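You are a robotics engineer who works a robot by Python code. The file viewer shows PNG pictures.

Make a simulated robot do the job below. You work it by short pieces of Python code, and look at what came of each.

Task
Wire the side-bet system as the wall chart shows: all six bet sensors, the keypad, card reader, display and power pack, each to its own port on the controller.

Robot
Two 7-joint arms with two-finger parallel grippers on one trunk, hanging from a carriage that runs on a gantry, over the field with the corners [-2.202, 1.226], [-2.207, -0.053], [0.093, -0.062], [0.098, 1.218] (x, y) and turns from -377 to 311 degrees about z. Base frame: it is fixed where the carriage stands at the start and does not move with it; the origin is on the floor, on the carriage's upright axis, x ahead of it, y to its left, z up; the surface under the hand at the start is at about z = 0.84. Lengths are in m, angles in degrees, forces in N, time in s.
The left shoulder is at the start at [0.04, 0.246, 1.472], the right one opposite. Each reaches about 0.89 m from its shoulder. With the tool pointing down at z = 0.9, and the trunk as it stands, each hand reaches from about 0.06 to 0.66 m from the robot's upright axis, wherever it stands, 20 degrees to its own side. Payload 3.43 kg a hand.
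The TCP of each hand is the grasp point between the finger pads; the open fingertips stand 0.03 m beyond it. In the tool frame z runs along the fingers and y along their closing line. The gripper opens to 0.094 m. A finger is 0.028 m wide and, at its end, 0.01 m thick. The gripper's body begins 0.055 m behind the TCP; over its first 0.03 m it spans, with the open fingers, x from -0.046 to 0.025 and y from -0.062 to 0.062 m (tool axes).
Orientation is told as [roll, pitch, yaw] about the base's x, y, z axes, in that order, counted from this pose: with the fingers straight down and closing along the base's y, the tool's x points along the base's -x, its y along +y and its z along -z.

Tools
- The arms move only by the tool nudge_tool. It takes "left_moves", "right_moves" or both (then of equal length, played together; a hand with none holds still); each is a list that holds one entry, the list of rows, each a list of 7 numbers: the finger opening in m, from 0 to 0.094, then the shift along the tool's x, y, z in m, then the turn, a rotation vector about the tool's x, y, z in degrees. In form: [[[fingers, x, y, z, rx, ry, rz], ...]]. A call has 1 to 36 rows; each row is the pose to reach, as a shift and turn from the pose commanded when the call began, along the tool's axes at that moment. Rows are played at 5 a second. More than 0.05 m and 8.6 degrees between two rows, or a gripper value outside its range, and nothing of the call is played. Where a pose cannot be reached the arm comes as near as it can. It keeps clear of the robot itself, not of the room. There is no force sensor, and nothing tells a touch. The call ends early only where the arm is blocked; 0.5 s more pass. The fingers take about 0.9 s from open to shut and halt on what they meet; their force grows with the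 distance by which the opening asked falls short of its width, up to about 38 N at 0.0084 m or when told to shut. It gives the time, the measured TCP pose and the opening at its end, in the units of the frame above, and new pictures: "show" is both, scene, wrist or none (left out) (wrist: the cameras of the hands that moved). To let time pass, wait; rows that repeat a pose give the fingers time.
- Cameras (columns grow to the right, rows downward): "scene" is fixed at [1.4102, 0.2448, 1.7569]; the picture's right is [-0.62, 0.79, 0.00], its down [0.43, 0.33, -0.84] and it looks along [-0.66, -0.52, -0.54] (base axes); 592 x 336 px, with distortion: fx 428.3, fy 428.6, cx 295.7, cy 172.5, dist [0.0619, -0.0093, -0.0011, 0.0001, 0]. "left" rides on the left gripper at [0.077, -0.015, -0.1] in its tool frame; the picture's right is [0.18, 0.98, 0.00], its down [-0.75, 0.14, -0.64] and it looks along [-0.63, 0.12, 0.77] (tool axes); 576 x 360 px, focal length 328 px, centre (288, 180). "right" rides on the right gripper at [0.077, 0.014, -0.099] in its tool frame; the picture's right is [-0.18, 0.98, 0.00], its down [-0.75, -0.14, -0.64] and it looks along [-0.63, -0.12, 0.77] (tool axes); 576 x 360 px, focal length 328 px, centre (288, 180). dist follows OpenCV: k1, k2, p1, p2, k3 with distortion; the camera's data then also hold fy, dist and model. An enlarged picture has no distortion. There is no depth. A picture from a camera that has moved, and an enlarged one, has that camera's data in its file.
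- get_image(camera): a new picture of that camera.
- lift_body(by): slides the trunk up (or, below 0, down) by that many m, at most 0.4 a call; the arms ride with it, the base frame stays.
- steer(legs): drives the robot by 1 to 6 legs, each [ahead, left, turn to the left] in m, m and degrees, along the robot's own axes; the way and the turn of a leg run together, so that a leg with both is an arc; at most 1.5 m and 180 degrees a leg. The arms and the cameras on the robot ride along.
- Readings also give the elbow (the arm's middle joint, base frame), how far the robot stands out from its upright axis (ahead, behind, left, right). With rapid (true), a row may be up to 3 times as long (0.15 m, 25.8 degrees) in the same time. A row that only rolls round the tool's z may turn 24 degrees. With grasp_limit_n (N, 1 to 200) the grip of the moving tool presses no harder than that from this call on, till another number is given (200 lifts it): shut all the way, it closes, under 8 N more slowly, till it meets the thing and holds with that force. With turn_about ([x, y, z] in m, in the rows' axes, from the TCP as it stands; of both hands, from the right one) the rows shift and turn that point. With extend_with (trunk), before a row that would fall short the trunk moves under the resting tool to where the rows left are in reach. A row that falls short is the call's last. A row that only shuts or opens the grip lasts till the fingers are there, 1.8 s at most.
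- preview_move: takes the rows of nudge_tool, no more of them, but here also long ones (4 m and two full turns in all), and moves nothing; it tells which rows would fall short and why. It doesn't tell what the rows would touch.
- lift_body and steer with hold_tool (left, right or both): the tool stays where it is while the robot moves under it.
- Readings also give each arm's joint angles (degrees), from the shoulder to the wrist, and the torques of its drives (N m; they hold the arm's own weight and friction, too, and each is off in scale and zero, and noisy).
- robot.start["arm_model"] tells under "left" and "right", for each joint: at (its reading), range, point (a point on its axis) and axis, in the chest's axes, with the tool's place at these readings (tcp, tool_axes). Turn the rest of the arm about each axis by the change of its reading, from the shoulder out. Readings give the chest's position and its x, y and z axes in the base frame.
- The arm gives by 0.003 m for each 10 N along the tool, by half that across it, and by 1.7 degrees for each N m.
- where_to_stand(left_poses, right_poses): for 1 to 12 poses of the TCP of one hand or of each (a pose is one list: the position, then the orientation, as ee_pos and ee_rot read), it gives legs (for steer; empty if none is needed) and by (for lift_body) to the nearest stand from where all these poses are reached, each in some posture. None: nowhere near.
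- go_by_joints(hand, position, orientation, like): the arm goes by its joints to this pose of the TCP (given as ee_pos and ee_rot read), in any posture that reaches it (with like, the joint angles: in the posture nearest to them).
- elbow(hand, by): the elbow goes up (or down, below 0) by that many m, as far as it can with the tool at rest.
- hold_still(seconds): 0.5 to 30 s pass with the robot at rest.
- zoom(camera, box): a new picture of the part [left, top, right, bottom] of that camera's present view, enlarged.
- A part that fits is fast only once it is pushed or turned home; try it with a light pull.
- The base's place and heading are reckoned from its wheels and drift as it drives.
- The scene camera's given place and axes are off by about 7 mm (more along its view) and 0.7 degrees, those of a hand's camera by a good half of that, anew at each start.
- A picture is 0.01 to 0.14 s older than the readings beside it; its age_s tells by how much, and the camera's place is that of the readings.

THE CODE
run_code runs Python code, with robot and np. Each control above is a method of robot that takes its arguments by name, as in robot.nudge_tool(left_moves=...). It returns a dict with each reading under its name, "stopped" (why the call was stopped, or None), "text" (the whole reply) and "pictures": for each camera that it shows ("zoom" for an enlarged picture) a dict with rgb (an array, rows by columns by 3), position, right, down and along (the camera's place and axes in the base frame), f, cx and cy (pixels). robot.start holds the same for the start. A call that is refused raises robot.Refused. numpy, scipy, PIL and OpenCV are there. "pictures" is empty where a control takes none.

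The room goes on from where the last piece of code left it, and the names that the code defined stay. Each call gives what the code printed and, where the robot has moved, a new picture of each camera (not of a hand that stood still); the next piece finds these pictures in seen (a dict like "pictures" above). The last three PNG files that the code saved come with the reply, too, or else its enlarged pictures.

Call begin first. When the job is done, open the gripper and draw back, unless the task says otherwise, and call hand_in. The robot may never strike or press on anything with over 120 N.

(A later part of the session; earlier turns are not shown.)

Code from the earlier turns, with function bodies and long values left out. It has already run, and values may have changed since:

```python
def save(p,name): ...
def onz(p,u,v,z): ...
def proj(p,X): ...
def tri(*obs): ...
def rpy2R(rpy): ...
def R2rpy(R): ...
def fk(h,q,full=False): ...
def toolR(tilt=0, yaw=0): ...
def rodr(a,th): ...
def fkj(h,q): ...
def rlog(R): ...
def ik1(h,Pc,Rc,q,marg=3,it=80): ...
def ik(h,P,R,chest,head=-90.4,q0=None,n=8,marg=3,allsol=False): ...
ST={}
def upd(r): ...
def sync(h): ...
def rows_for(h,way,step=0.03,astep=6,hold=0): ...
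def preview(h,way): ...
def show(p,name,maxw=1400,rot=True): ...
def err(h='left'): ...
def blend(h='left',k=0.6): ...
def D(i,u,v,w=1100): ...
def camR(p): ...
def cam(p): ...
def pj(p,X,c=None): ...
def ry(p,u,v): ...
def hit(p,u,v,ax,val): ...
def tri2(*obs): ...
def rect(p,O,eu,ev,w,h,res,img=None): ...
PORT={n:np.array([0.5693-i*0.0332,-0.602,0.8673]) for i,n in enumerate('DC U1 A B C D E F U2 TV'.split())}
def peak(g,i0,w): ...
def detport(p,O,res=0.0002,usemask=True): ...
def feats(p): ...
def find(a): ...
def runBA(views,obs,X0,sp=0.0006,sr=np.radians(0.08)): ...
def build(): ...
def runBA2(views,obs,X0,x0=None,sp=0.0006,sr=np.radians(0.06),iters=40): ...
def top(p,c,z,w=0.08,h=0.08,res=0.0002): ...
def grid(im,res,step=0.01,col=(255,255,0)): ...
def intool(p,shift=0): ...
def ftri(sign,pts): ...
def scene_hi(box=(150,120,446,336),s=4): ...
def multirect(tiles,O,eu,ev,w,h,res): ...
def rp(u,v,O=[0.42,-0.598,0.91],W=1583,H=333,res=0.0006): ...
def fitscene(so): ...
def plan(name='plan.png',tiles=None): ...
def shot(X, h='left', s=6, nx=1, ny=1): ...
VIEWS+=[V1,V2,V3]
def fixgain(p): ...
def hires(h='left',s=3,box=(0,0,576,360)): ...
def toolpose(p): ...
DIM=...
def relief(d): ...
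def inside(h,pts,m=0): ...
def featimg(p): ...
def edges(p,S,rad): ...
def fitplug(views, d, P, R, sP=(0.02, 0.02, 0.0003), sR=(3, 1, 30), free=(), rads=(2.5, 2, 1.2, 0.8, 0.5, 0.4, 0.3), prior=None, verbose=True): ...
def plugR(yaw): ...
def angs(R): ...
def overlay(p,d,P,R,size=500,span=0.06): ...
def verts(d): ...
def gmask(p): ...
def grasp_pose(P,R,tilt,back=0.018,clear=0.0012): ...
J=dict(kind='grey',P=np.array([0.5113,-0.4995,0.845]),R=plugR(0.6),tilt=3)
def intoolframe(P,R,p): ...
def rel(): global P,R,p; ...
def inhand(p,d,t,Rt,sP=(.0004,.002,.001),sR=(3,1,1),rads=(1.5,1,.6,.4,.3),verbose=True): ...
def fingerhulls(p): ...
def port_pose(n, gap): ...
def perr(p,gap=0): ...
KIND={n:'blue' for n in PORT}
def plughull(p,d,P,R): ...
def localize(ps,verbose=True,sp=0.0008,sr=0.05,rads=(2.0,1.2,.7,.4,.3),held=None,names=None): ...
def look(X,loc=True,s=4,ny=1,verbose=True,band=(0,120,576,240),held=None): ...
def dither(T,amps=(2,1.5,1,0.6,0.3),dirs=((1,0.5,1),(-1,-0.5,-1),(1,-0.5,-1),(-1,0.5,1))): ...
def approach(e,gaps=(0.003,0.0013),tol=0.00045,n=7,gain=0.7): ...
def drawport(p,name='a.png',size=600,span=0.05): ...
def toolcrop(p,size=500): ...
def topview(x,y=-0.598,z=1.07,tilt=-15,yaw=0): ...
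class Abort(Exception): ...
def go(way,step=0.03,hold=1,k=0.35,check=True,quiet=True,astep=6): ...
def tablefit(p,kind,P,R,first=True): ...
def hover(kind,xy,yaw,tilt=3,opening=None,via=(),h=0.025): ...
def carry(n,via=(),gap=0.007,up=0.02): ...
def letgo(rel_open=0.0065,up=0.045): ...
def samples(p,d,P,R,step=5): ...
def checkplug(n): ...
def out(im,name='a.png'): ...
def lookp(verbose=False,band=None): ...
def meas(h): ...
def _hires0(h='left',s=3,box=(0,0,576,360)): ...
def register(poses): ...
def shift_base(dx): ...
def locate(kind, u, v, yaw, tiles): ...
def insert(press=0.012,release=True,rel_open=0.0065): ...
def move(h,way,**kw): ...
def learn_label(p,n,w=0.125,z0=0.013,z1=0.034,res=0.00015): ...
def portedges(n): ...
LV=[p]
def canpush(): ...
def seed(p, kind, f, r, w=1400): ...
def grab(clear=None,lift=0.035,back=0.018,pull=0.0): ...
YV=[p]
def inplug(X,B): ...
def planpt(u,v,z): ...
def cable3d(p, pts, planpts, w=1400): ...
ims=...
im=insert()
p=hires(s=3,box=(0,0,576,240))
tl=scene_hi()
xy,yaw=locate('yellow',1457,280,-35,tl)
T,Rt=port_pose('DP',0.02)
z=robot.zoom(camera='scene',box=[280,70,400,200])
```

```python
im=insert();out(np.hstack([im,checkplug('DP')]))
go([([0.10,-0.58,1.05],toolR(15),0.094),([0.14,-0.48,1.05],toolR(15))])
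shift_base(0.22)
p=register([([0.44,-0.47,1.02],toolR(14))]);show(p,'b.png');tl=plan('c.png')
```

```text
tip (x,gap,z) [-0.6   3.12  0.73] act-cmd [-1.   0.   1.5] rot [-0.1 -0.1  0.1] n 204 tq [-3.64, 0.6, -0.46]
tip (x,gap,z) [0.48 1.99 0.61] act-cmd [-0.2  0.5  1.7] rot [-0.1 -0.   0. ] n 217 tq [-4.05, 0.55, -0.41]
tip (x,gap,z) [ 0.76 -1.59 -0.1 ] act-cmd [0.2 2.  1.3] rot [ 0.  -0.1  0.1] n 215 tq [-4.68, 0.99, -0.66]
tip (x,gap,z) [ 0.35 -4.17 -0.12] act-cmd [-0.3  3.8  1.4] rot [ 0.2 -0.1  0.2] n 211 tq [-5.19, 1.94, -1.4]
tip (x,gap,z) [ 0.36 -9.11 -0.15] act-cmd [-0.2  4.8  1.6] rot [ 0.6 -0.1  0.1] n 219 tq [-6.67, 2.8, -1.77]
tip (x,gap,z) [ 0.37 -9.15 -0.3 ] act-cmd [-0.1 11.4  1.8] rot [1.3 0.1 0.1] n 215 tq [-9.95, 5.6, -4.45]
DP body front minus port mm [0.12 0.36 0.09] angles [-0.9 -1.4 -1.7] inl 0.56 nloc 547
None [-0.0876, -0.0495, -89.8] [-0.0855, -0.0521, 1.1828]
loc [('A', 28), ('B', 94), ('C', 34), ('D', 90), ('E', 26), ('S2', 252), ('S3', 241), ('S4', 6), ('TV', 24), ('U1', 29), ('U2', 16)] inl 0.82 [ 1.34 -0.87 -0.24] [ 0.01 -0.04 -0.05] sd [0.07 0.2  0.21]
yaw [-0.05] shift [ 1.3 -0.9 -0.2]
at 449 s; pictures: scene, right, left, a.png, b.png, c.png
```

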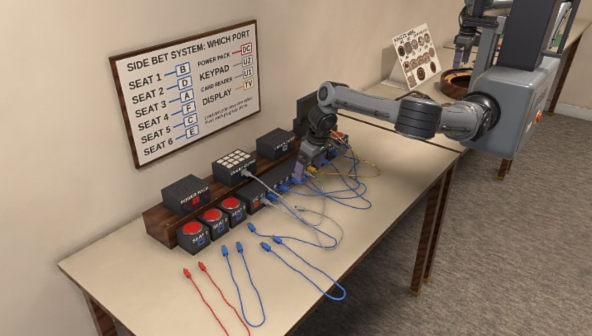

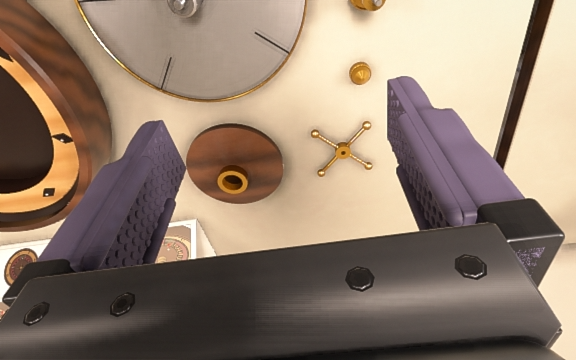

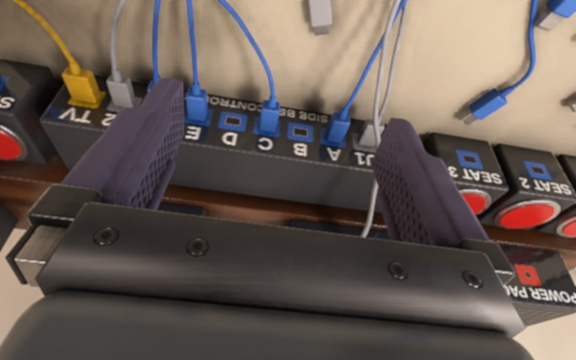

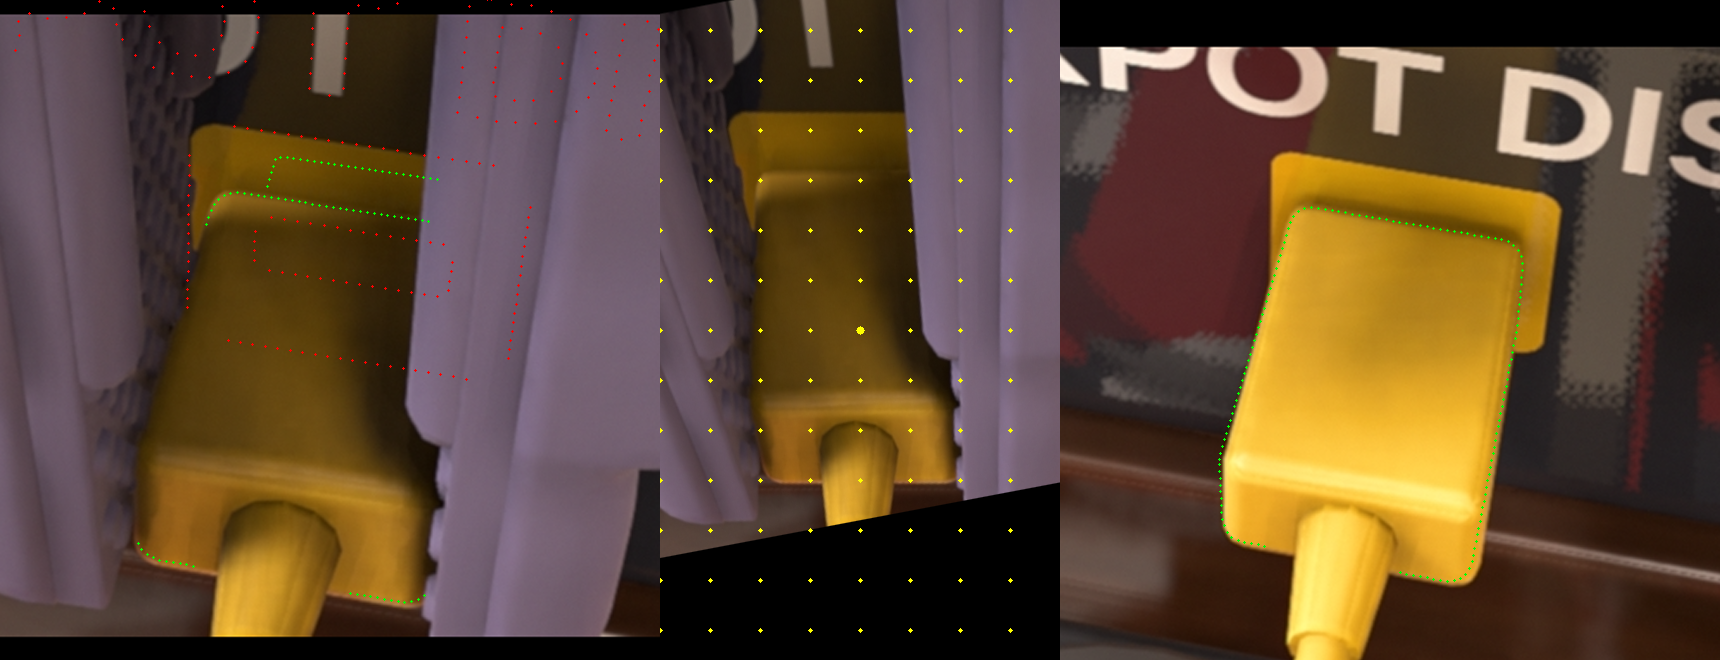

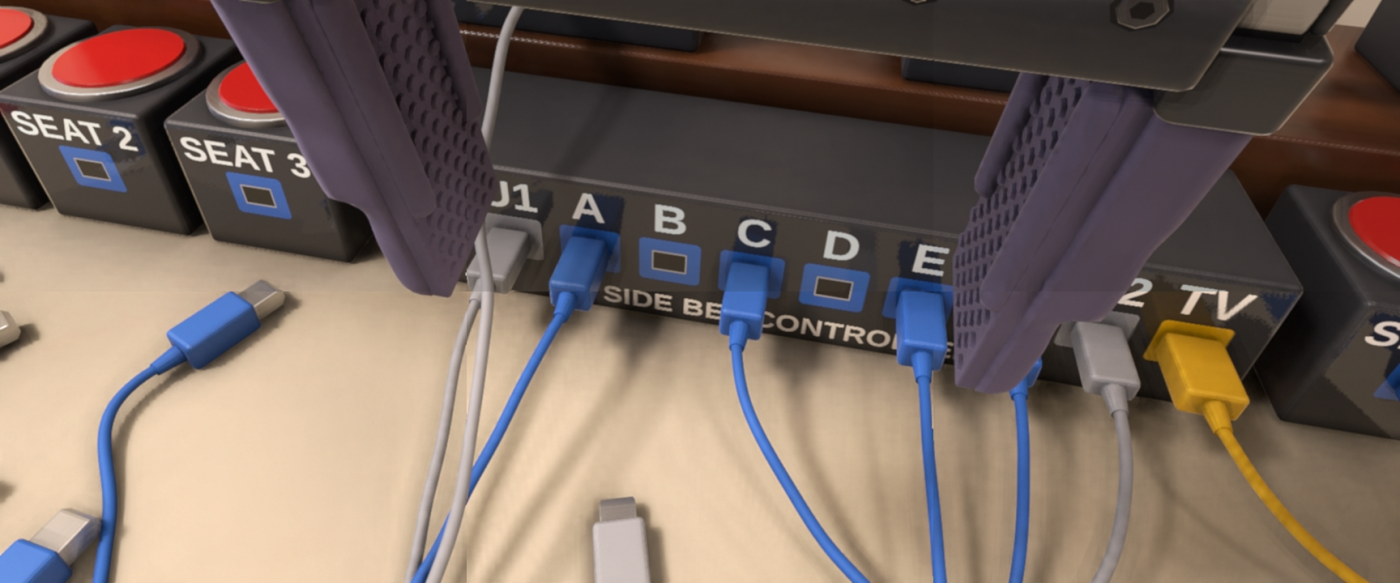

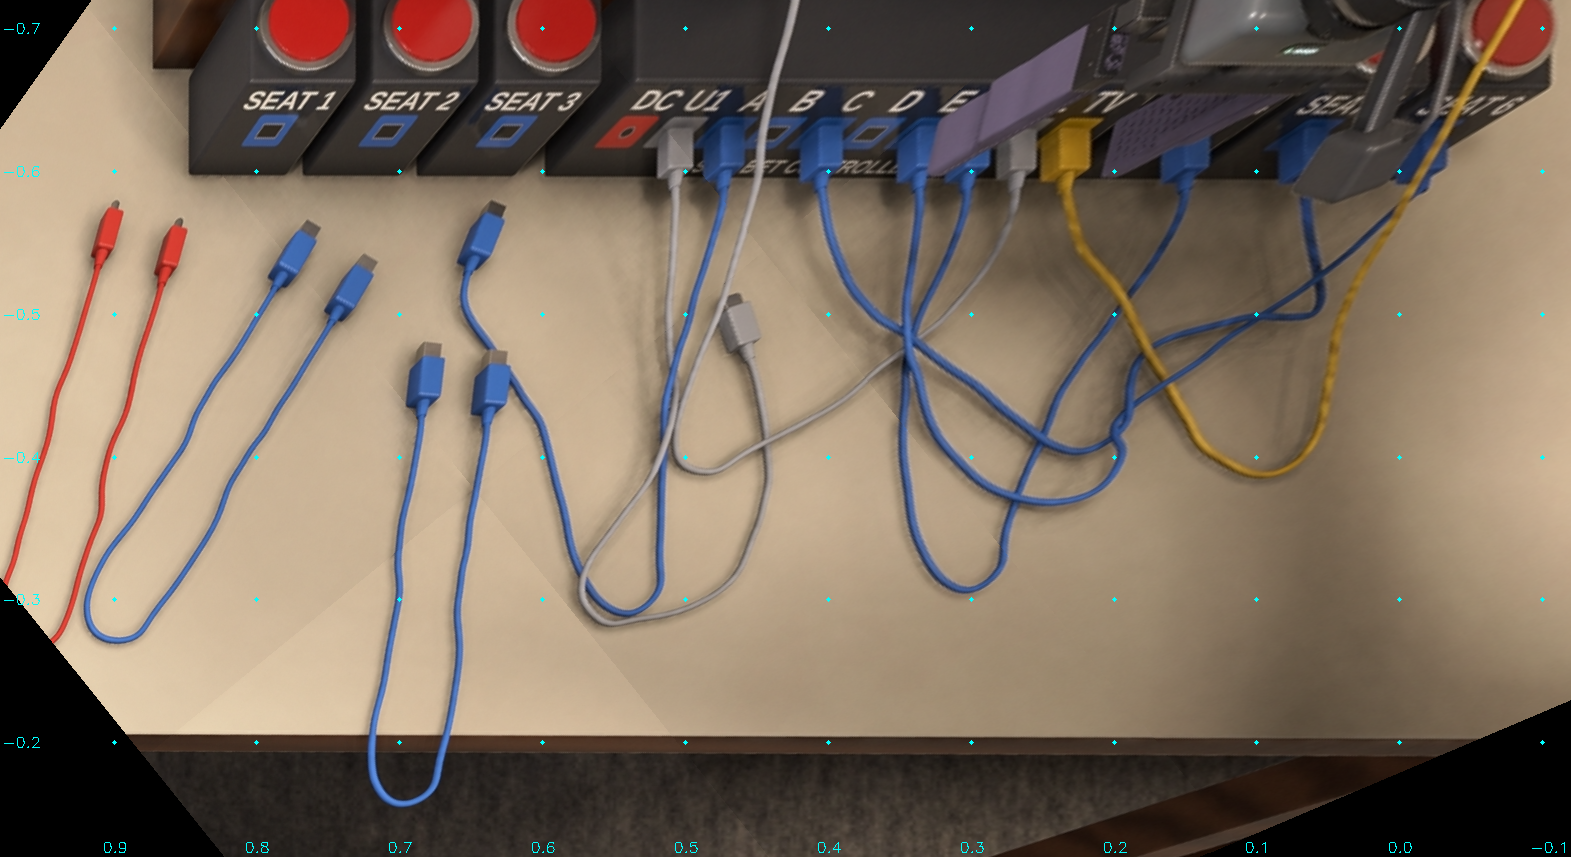

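```python
xy,yaw=locate('grey',740,325,18,tl)
Rt=toolR(5);T=PORT['CR']-Rt@np.array([-0.018,0,0.028]);preview('left',[(T+[0,0.06,0.02],Rt),(T+[0,-0.02,0],Rt)])
out(hover('grey',xy,yaw,tilt=5,opening=0.028,h=0.035))
if J['q']>0.65:
    out(grab(lift=0.06))
    J['port']='CR';T,Rt=port_pose('CR',0.02)
    go([([0.43,-0.51,0.985],toolR(5,8),None,0.012),([0.35,-0.56,0.992],Rt,None,0.012)]);print(ST['left_joint torques']);tl=plan('c.png')
```

```text
located [ 0.4663 -0.5056  0.8451] -> [ 0.4675 -0.5035  0.8451] 19.4 0.5
every row is in reach
plug [ 0.4668 -0.5036  0.845 ] [-1.  -0.3 18.8] q 0.97 in tool [-14.7   0.2  63.6]
plug [ 0.4677 -0.5018  0.8447] [-1.1 -0.2 18.6] q 0.96 in tool [-16.9   0.5  45.7]
plug [ 0.4674 -0.5029  0.845 ] [-1.1 -0.5 18.5] q 0.95 in tool [-18.6   0.9  30.1]
opening 0.0159
in hand [-18.69  -0.05  30.21] was [-18.55   0.    30.14] pitch change -0.7 dtilt 0.09
[14.63, 7.49, 8.78, -3.71, 0.32, -0.28, 0.16]
at 460 s; pictures: scene, left, a.png, c.png
```

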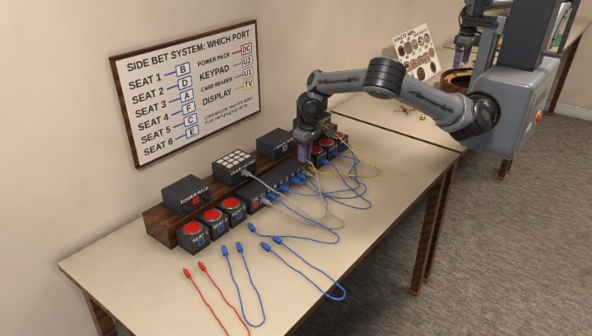

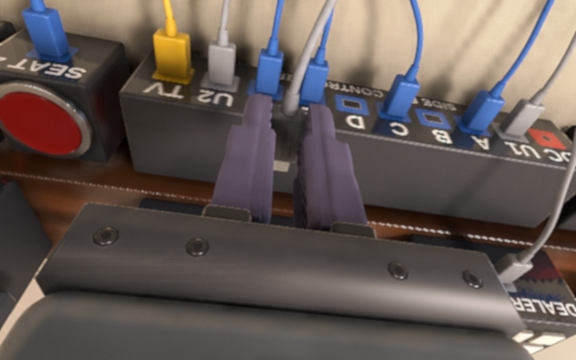

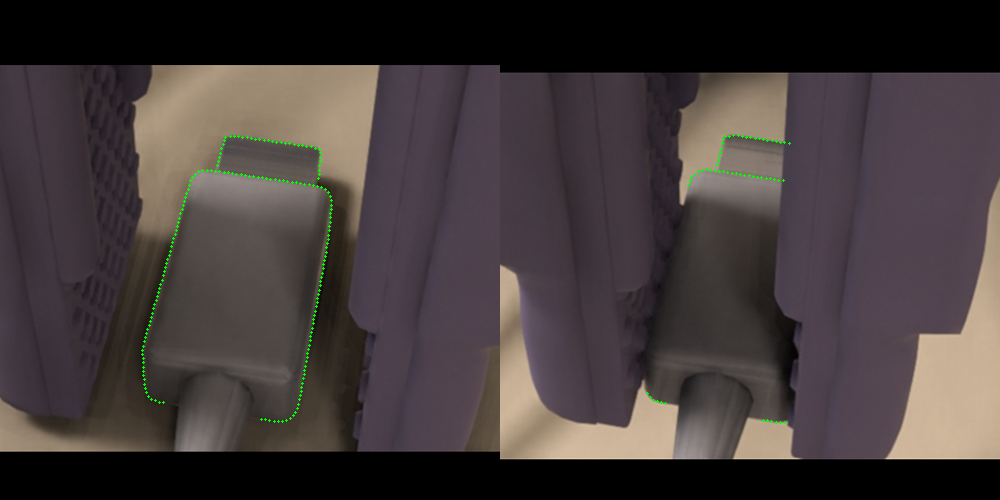

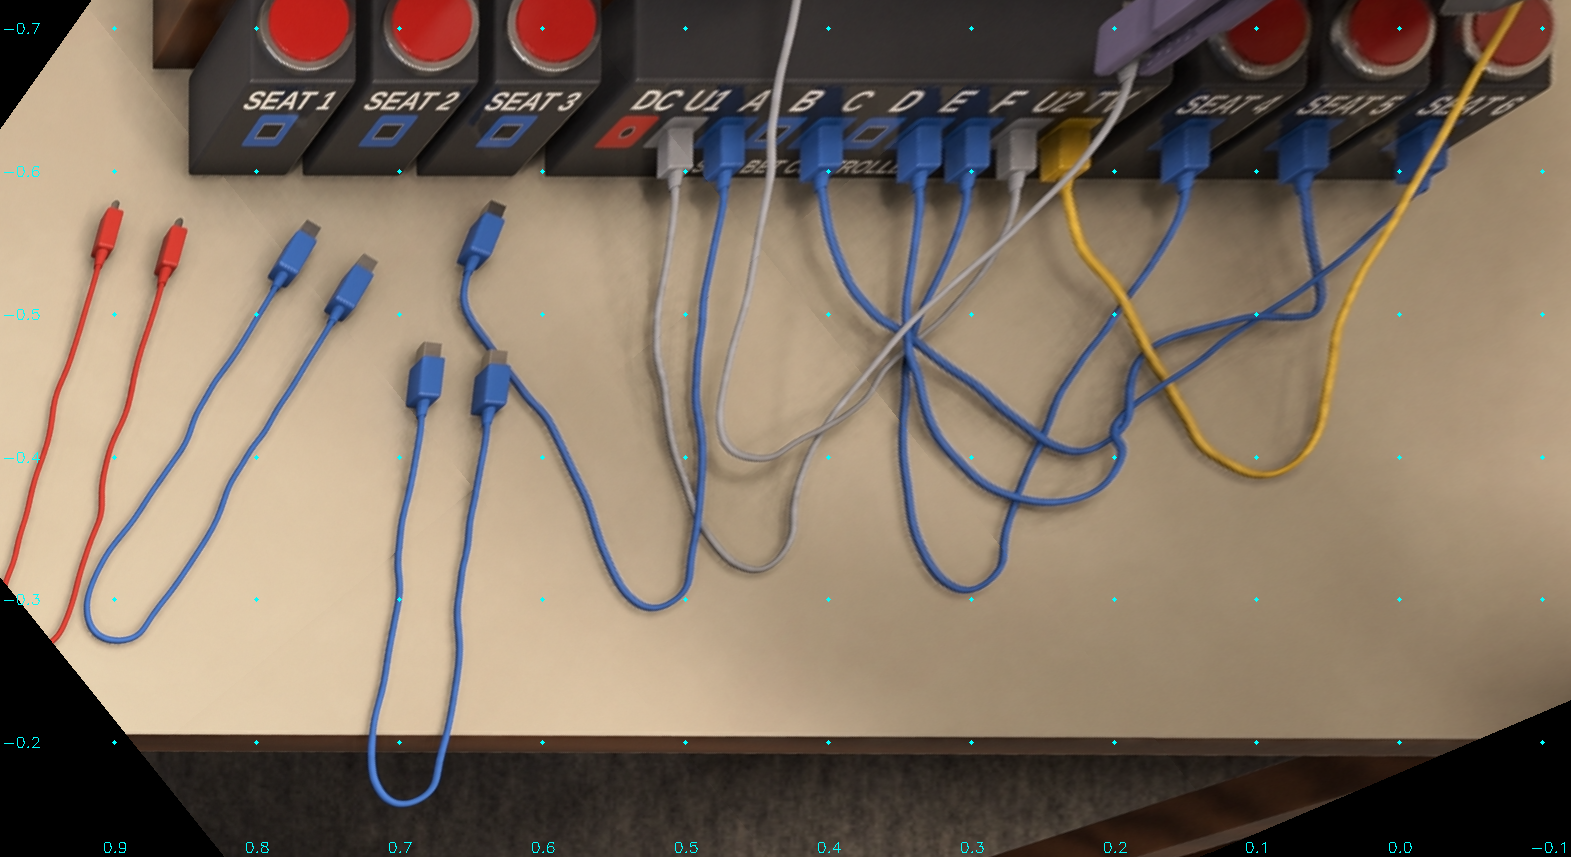

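```python
out(carry('CR',up=0.003),'b.png')
if canpush() and np.abs(J['e'][[0,2]]).max()<0.003 and abs(ST['left_joint torques'][5])<0.8:
    im=insert();out(np.hstack([im,checkplug('CR')]))
    go([([0.33,-0.57,1.06],toolR(15),0.094),([0.36,-0.47,1.06],toolR(15))])
    shift_base(0.175)
    p=register([([0.68,-0.47,1.01],toolR(18))]);tl=plan('c.png')
```

```text
tip (x,gap,z) [-0.96  6.74  0.71] act-cmd [-1.  -0.2  0.8] rot [-0.   0.2 -0.2] n 180 tq [-4.23, 0.41, -0.39]
tip (x,gap,z) [-0.01  3.84  0.7 ] act-cmd [-0.8  0.7  1.5] rot [-0.1  0.2 -0.2] n 189 tq [-4.28, 0.37, -0.34]
tip (x,gap,z) [0.43 1.87 0.5 ] act-cmd [-0.2  0.6  1.6] rot [ 0.   0.2 -0.2] n 199 tq [-4.63, 0.48, -0.29]
tip (x,gap,z) [ 0.08 -2.22  0.02] act-cmd [-0.4  1.5  1.4] rot [ 0.2  0.2 -0.1] n 198 tq [-5.44, 1.05, -0.69]
tip (x,gap,z) [-0.09 -4.42  0.02] act-cmd [-0.5  3.6  1.7] rot [ 0.7  0.3 -0.1] n 207 tq [-6.79, 2.12, -1.56]
tip (x,gap,z) [ 0.1  -8.92  0.02] act-cmd [-0.4  5.   1.8] rot [0.8 0.3 0.1] n 219 tq [-7.57, 2.61, -1.81]
tip (x,gap,z) [ 0.12 -9.02 -0.12] act-cmd [-0.3 11.5  2. ] rot [1.6 0.4 0.2] n 214 tq [-9.85, 5.88, -4.17]
CR body front minus port mm [0.11 0.73 0.04] angles [-0.8 -1.3 -0.7] inl 0.64 nloc 597
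None [0.0927, -0.0548, -89.9] [0.0915, -0.0526, 1.1825]
loc [('A', 20), ('B', 76), ('C', 14), ('S2', 286), ('S3', 284), ('U1', 37)] inl 0.89 [-0.41 -0.43 -0.11] [ 0.05 -0.05 -0.03] sd [0.18 0.29 0.31]
yaw [-0.03] shift [-0.4 -0.4 -0.1]
at 480 s; pictures: scene, right, left, b.png, a.png, c.png
```

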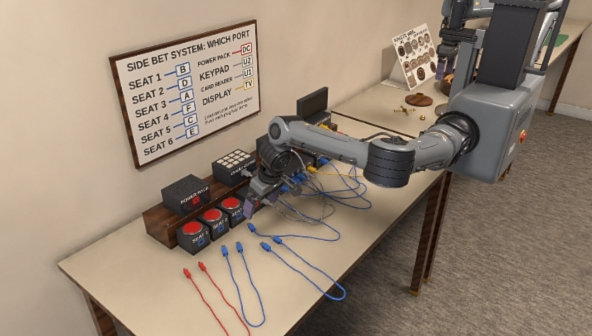

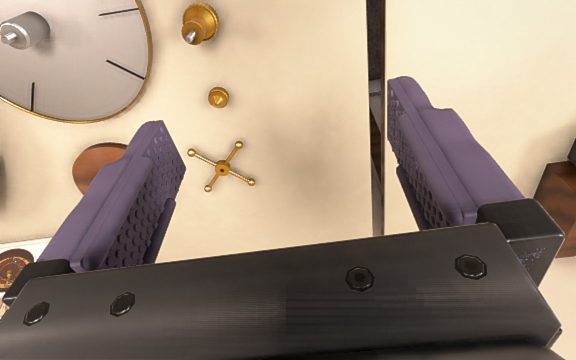

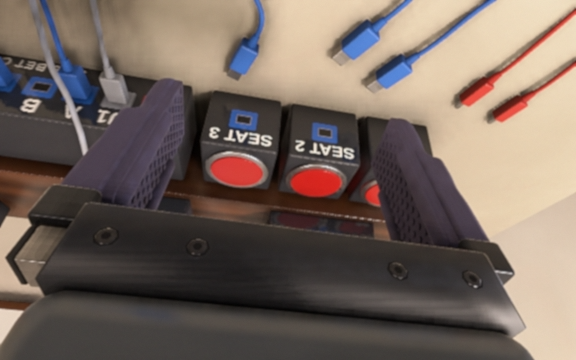

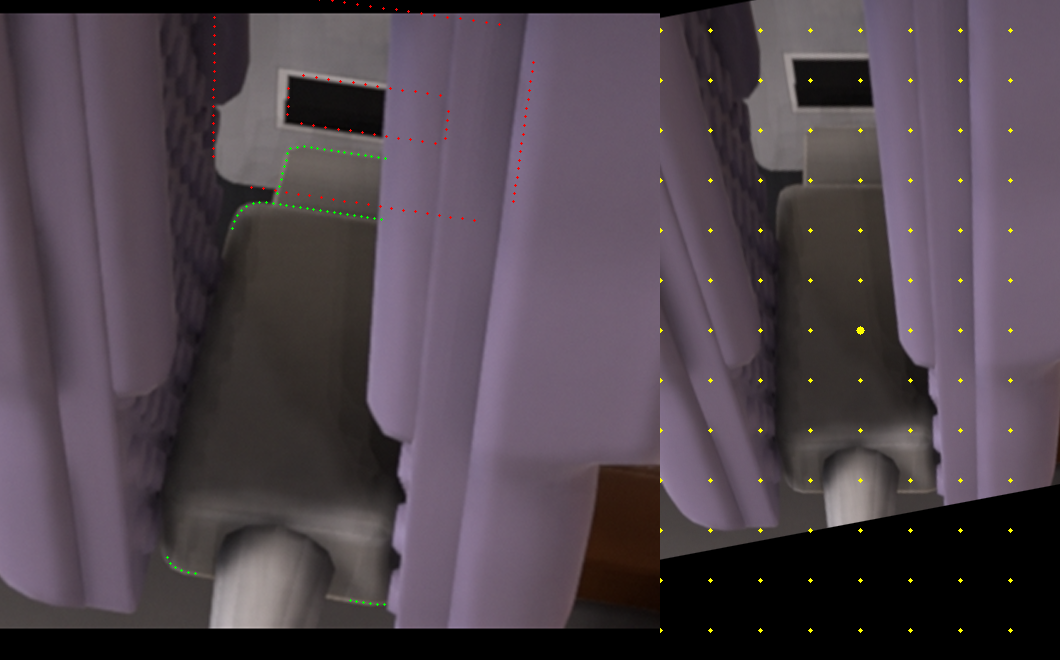

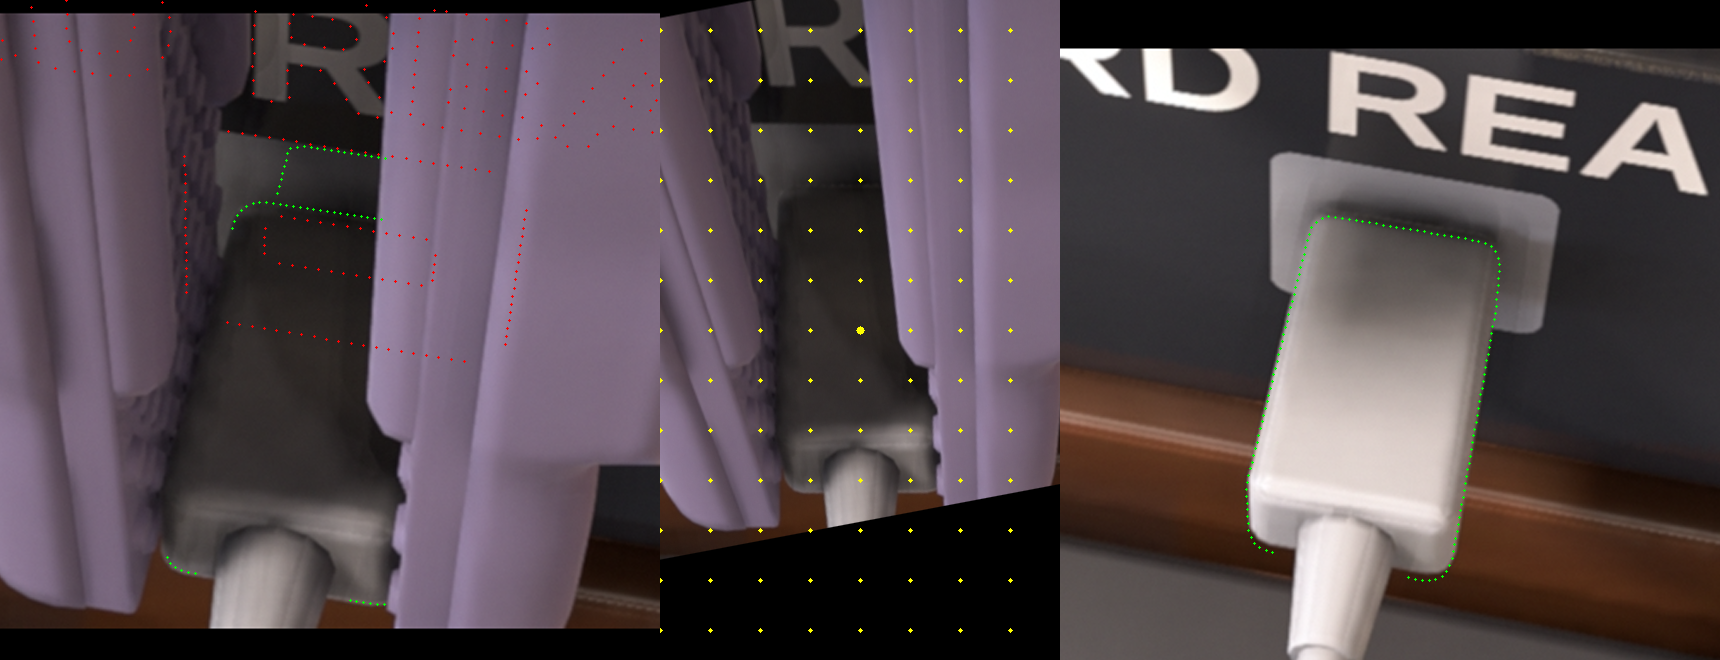

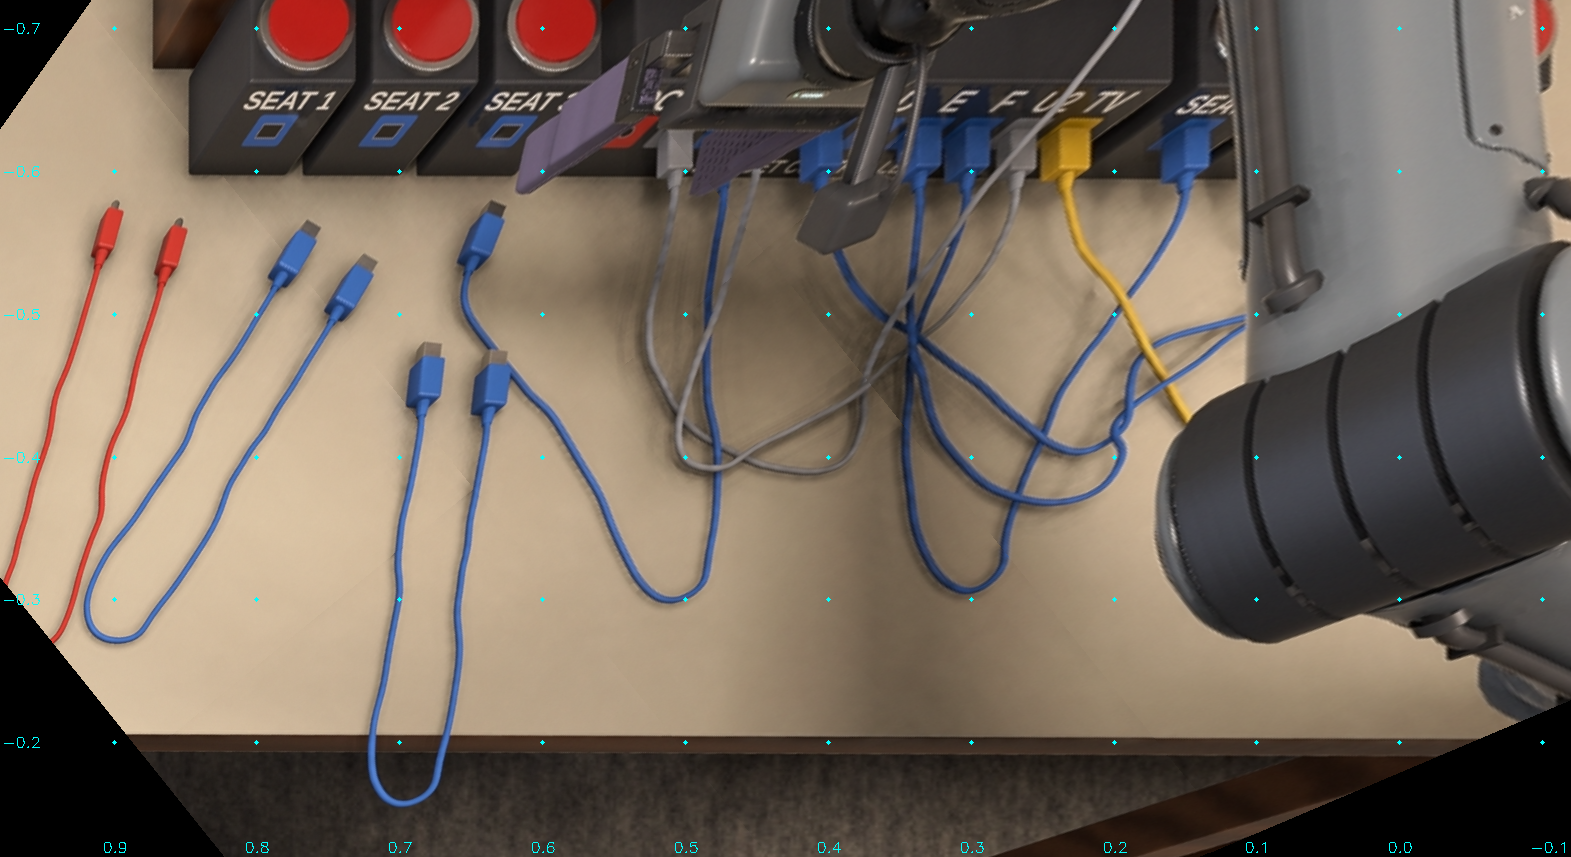

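```python
def carry(n,via=(),gap=0.007,up=0.02,outy=0.012):
    J['port']=n;d=DIM[J['kind']];assert KIND[n]==J['kind'];T,Rt=port_pose(n,d['l']+gap)
    go([(w,Rt,None,0.015) for w in via]+[(T+[0,outy,up],Rt,None,0.015)],hold=1,k=0.3)
    go([(T+[0,outy/3,0],Rt,None,0.005),(T,Rt,None,0.002)],hold=2,k=0.2)
    p,e=lookp();J['e']=e;J['p']=p;return np.hstack([drawport(p,size=660),toolcrop(p)])
def reach(T,R):
    rows,_,_,_=rows_for('left',[(T,R)],0.05,8);t=robot.preview_move(left_moves=[rows])['text'];return 'ok' if 'every row' in t else t[t.find('('):][:75]
for name,P,yaw,push in(('S1',PORT['S1'],0,0.02),('S2',PORT['S2'],0,0.02),('PP',PORT['PP'],0,0.02),('red1',[0.8573,-0.5555,0.846],-15,0),('red2',[0.902,-0.569,0.846],-15,0),('b1',[0.768,-0.553,0.847],-27,0)):
    for tilt in(3,10,16,22,30):
        Rt=toolR(tilt,yaw);res=reach(np.array(P)-Rt@np.array([-0.018,0,0.029])-[0,push,0],Rt);print(name,tilt,res)
        if res=='ok':break
xy,yaw=locate('blue',491,387,-7,tl)
out(hover('blue',xy,yaw,tilt=0,opening=0.025,h=0.03))
```

```text
S1 3 (row 5: joint 1 at its end (1 is at the shoulder); short by 0.022 m and 1.0
S1 10 (row 5: joint 1 at its end (1 is at the shoulder); short by 0.008 m and 0.0
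S1 16 ok
S2 3 ok
PP 3 (row 5: joint 1, 2 at its end (1 is at the shoulder); short by 0.024 m and 
PP 10 (row 5: joint 1 at its end (1 is at the shoulder); short by 0.007 m and 0.0
PP 16 ok
red1 3 (row 5: joint 1 at its end (1 is at the shoulder); short by 0.026 m and 2.0
red1 10 (row 5: joint 1 at its end (1 is at the shoulder); short by 0.017 m and 1.0
red1 16 (row 5: joint 1 at its end (1 is at the shoulder); short by 0.009 m and 1.0
red1 22 ok
red2 3 (row 5: joint 1 at its end (1 is at the shoulder); short by 0.016 m and 1.0
red2 10 (row 5: joint 1 at its end (1 is at the shoulder); short by 0.007 m and 0.0
red2 16 (row 6: joint 1 at its end (1 is at the shoulder); short by 0.048 m and 2.0
red2 22 (row 6: joint 1 at its end (1 is at the shoulder); short by 0.044 m and 2.0
red2 30 (row 6: joint 1 at its end (1 is at the shoulder); short by 0.041 m and 3.0
b1 3 ok
located [ 0.6361 -0.4613  0.847 ] -> [ 0.6364 -0.4589  0.847 ] -5.7 0.37
plug [ 0.6362 -0.4593  0.8461] [-0.   1.4 -6.7] q 0.83 in tool [-16.4  -1.1  55.6]
at 482 s; pictures: scene, left, a.png
```

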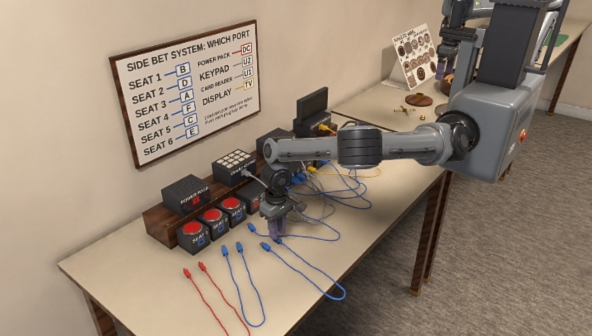

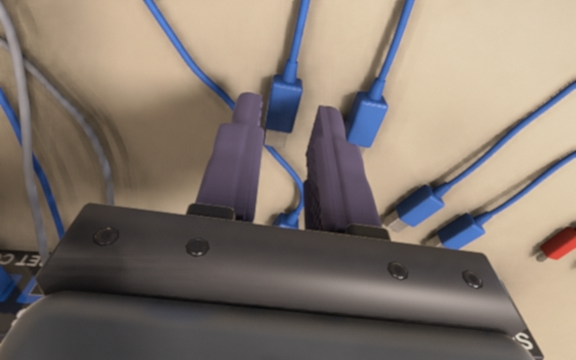

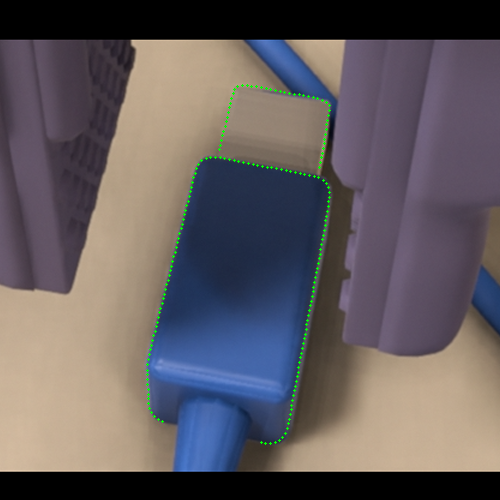

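```python
J['tilt']=4
out(grab(clear=0.0038,lift=0.08))
J['port']='D';T,Rt=port_pose('D',0.02)
go([([0.55,-0.46,0.965],Rt,None,0.015),([0.45,-0.48,0.965],Rt,None,0.015)]);print(ST['left_joint torques'])
r=upd(robot.steer(legs=[[0,-0.08,0]],hold_tool='left'));print(r['stopped'],r['left_joint angles'],r['left_ee_pos'],r['chest position']);sync('left');sync('right')
go([([0.415,-0.53,0.955],Rt,None,0.012)],hold=2);p,e=lookp(True);show(p['wide'],'b.png');tl=plan('c.png')
```

```text
plug [ 0.6363 -0.4592  0.8462] [-0.4  0.5 -7.2] q 0.82 in tool [-17.2  -0.3  46.2]
plug [ 0.636  -0.4563  0.8479] [-0.3 -1.  -7. ] q 0.84 in tool [-17.4  -0.   26.6]
plug [ 0.636  -0.4581  0.8472] [-0.3 -0.7 -6.4] q 0.94 in tool [-18.2   0.   29.4]
opening 0.0149
in hand [-18.38   0.09  29.46] was [-18.18   0.    29.44] pitch change -0.1 dtilt 0.03
[12.51, 6.62, 8.91, -2.17, 0.2, -0.27, 0.18]
None [-28.4, 120.7, 17.3, 113.1, -62.6, 16.2, 130.1] [0.4483, -0.4801, 0.9644] [0.0105, -0.0529, 1.1826]
loc [('A', 28), ('B', 17), ('DC', 68), ('E', 21), ('F', 11), ('S3', 158), ('TV', 26), ('U1', 41), ('U2', 33)] inl 0.79 [0.51 0.01 0.3 ] [-0.01 -0.   -0.04] sd [0.1  0.13 0.12]
tool [ 0.4148 -0.5285  0.958 ] vs cmd mm [0.4 0.9 2. ] [-0.02 -0.04  0.1 ]
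tip (x,gap,z) [10.34 36.24 54.62] act-cmd [0.4 0.9 2. ] rot [-0.  -0.1  0.2] n 403 tq [-2.84, 0.34, -0.27]
at 496 s; pictures: scene, right, left, a.png, b.png, c.png
```

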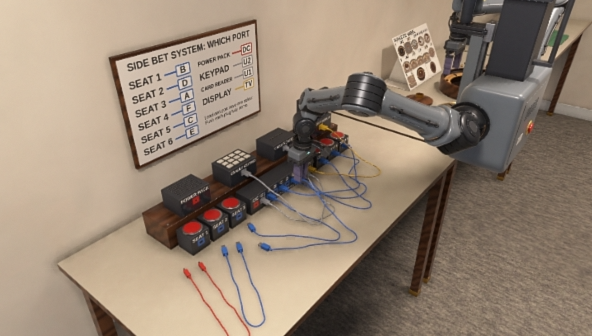

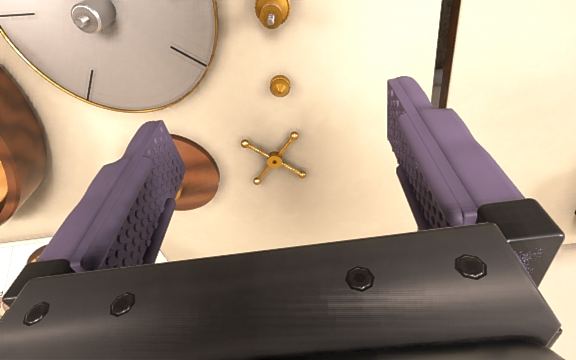

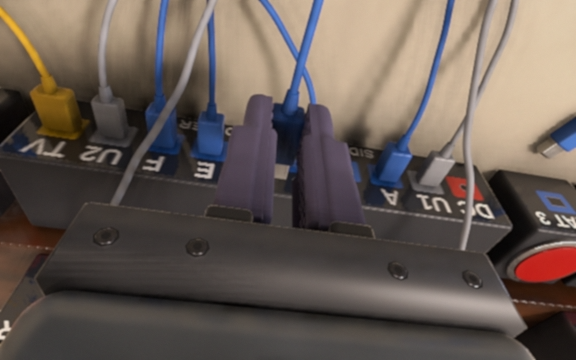

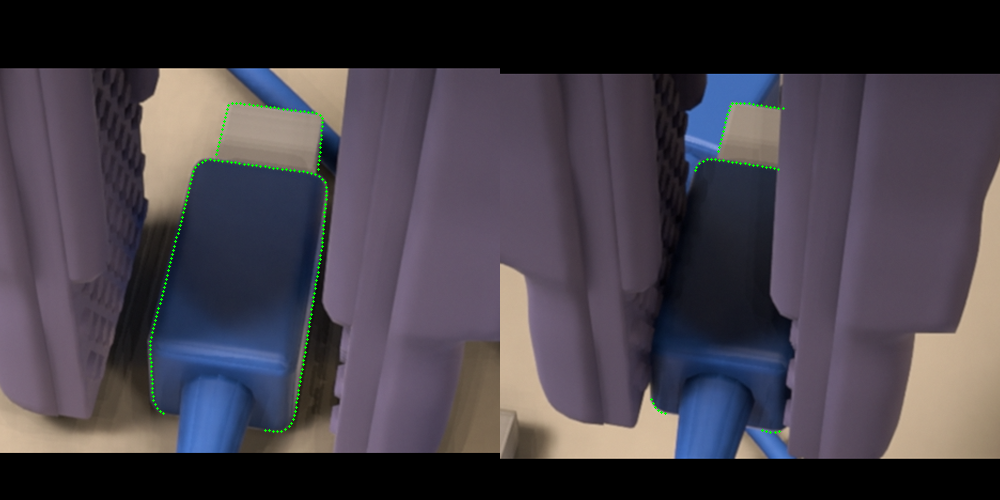

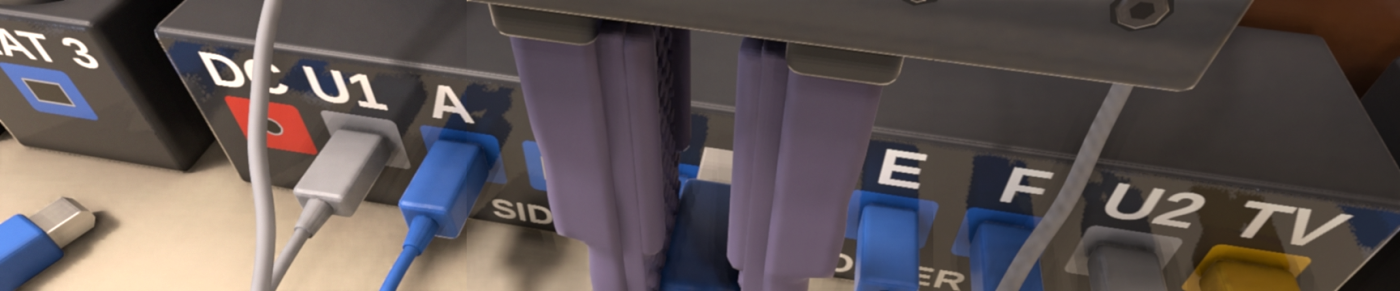

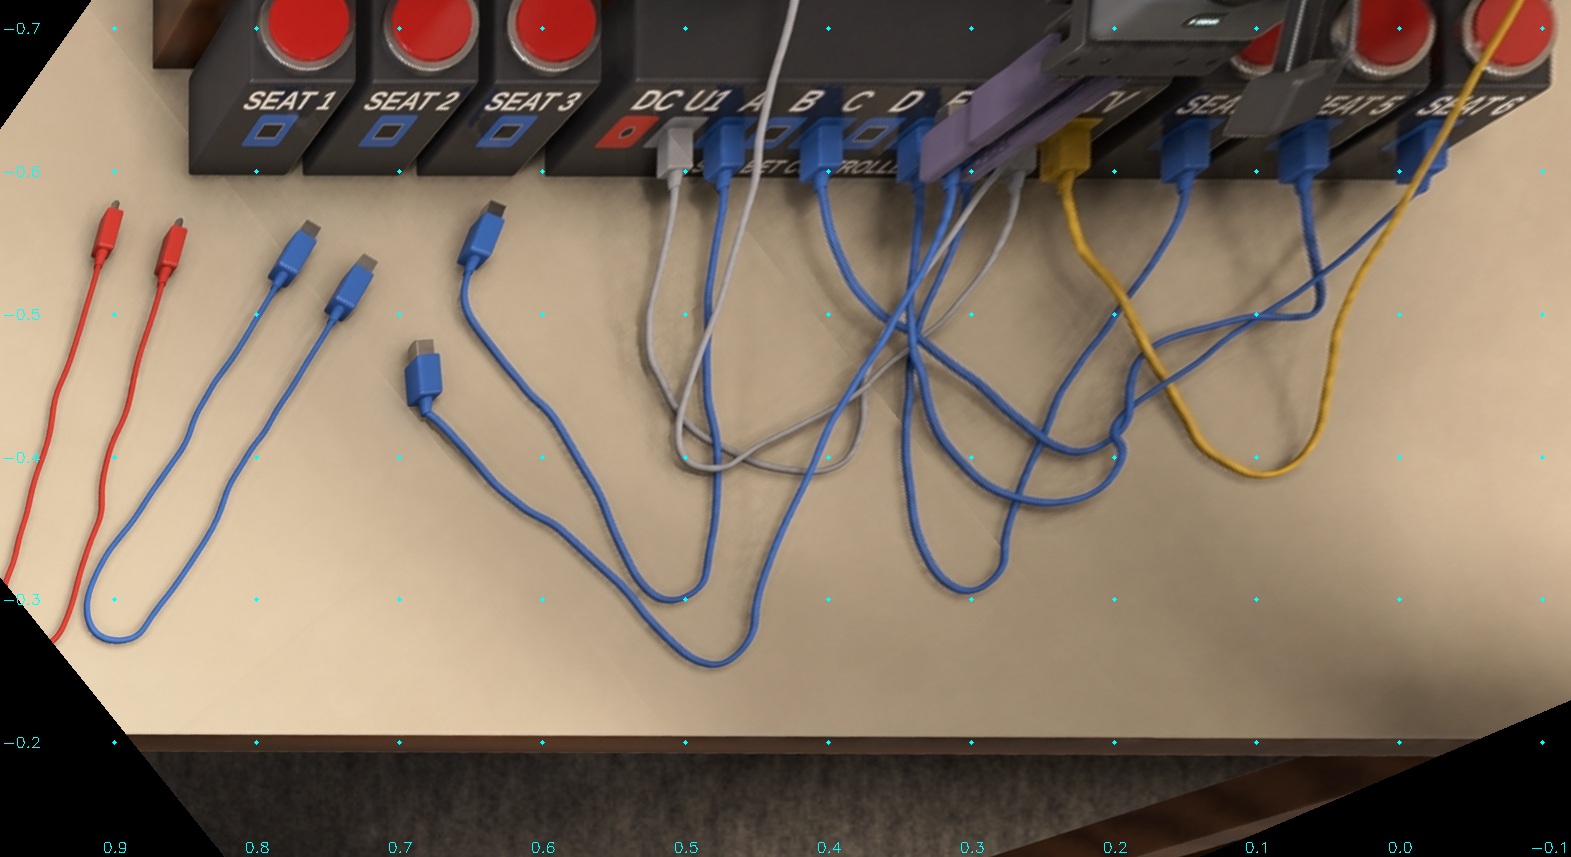

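```python
ims=[]
for n,i in(('DC',2),('U1',2),('A',2),('B',2),('C',1),('D',1),('E',1),('F',11),('U2',11),('TV',11)):
    VIEWS[i].pop('gm',None);ims.append(learn_label(VIEWS[i],n,w=0.032,z0=0.012,z1=0.031))
out(np.hstack(ims),'a.png')
out(carry('D',up=0.025,outy=0.002,gap=0.006),'b.png');print(canpush());show(J['p']['wide'],'c.png')
```

```text
DC 93
U1 84
A 44
B 59
C 43
D 52
E 57
F 44
U2 87
TV 77
tip (x,gap,z) [ 0.36  6.46 -0.22] act-cmd [ 0.2  0.2 -0.1] rot [-0.  -0.   0.1] n 517 tq [-2.53, 0.35, -0.34]
True
at 499 s; pictures: scene, left, b.png, c.png
```

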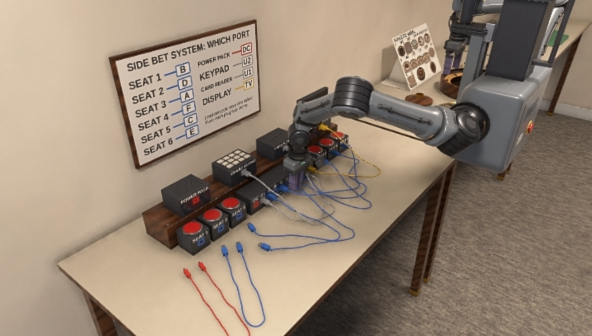

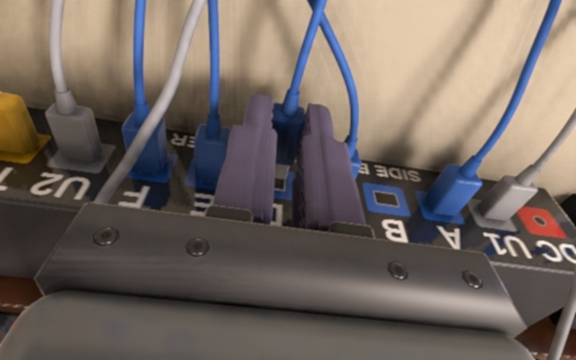

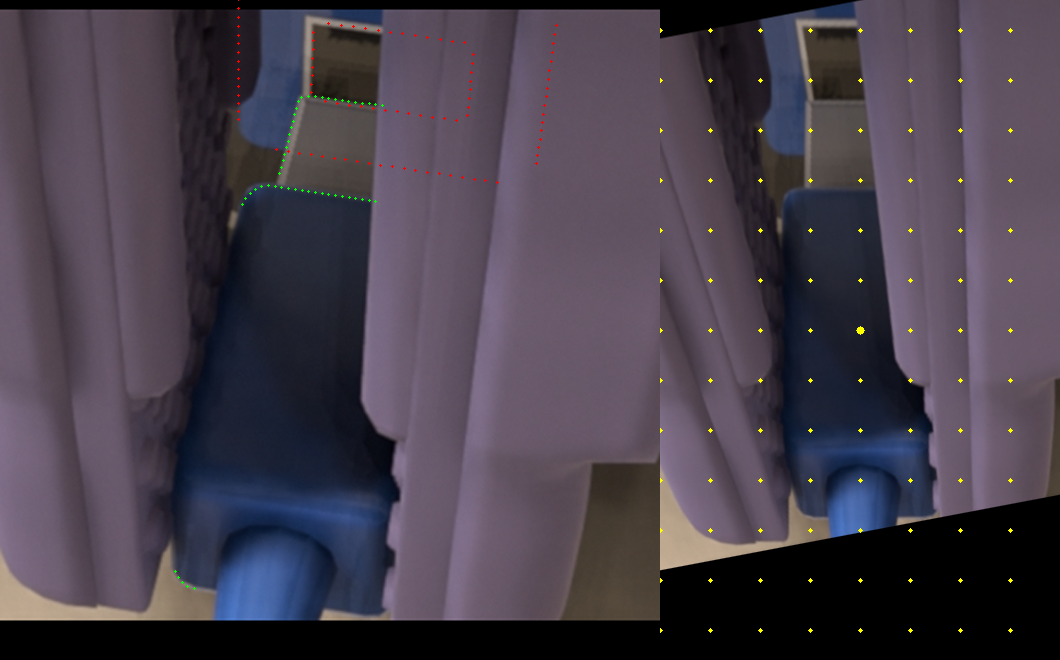

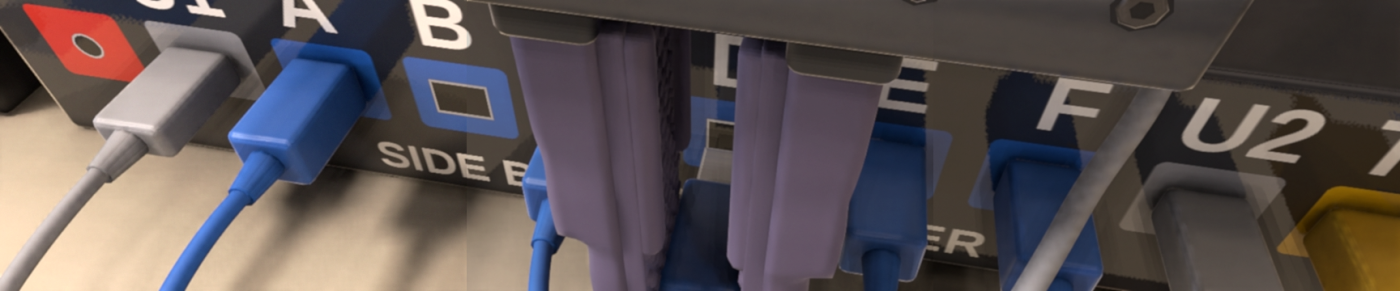

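```python
im=insert(rel_open=0.005);out(np.hstack([im,checkplug('D')]))
go([([0.42,-0.55,1.01],toolR(10)),([0.5,-0.47,1.02],toolR(14),0.094)])
shift_base(0.082)
p=register([([0.66,-0.47,1.0],toolR(14))]);tl=scene_hi()
xy,yaw=locate('blue',483,240,-24,tl)
out(hover('blue',xy,yaw,tilt=4,h=0.03),'b.png')
if J['q']>0.65:
    out(grab(lift=0.035,pull=0.012),'b.png')
    out(carry('S3',up=0.003,outy=0.006),'c.png');print(canpush())
```

```text
tip (x,gap,z) [ 0.29  2.62 -0.36] act-cmd [ 0.4 -0.1 -0.5] rot [-0.1 -0.1  0.1] n 536 tq [-2.7, 0.33, -0.33]
tip (x,gap,z) [ 0.19 -2.96 -0.12] act-cmd [ 0.5  0.6 -0.4] rot [0.  0.1 0. ] n 613 tq [-3.5, 0.58, -0.86]
tip (x,gap,z) [ 0.27 -6.35 -0.1 ] act-cmd [ 0.5  1.6 -0.2] rot [0.2 0.  0.1] n 602 tq [-4.34, 1.21, -1.21]
tip (x,gap,z) [  0.25 -12.42  -0.19] act-cmd [ 0.5  4.8 -0.1] rot [0.7 0.  0.1] n 552 tq [-6.54, 2.27, -2.18]
tip (x,gap,z) [  0.26 -12.51  -0.28] act-cmd [ 0.6 11.3  0.2] rot [1.4 0.1 0.1] n 553 tq [-9.66, 4.07, -4.01]
D body front minus port mm [ 0.29 -0.66  0.06] angles [-0.2 -0.4 -1.3] inl 0.63 nloc 641
None [0.0938, -0.0542, -89.7] [0.09, -0.053, 1.1826]
loc [('A', 46), ('B', 137), ('C', 26), ('S2', 283), ('S3', 285)] inl 0.87 [ 0.07 -0.66  0.02] [ 0.02 -0.03  0.01] sd [0.18 0.21 0.24]
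yaw [0.01] shift [ 0.1 -0.7  0. ]
located [ 0.6378 -0.5629  0.847 ] -> [ 0.6396 -0.5618  0.847 ] -23.8 0.44
plug [ 0.6396 -0.5619  0.847 ] [ -1.   -0.2 -21.7] q 0.95 in tool [-17.   -0.2  56. ]
plug [ 0.6403 -0.5621  0.8473] [ -1.4  -2.  -21.8] q 0.92 in tool [-17.2  -0.4  42.2]
plug [ 0.6395 -0.5622  0.8472] [ -0.4  -0.1 -21.4] q 0.95 in tool [-18.1   0.6  25.7]
plug [ 0.6393 -0.5621  0.8469] [ -0.7  -0.1 -21.5] q 0.91 in tool [-18.9   0.2  27.3]
opening 0.0149
in hand [-18.75   0.14  27.37] was [-18.87   0.    27.35] pitch change -0.1 dtilt -0.14
tip (x,gap,z) [-0.12  7.41  0.51] act-cmd [0.1 0.4 0.5] rot [-0.1  0.1  0.1] n 469 tq [-3.63, 0.41, -0.21]
True
at 526 s; pictures: scene, right, left, a.png, b.png, c.png
```

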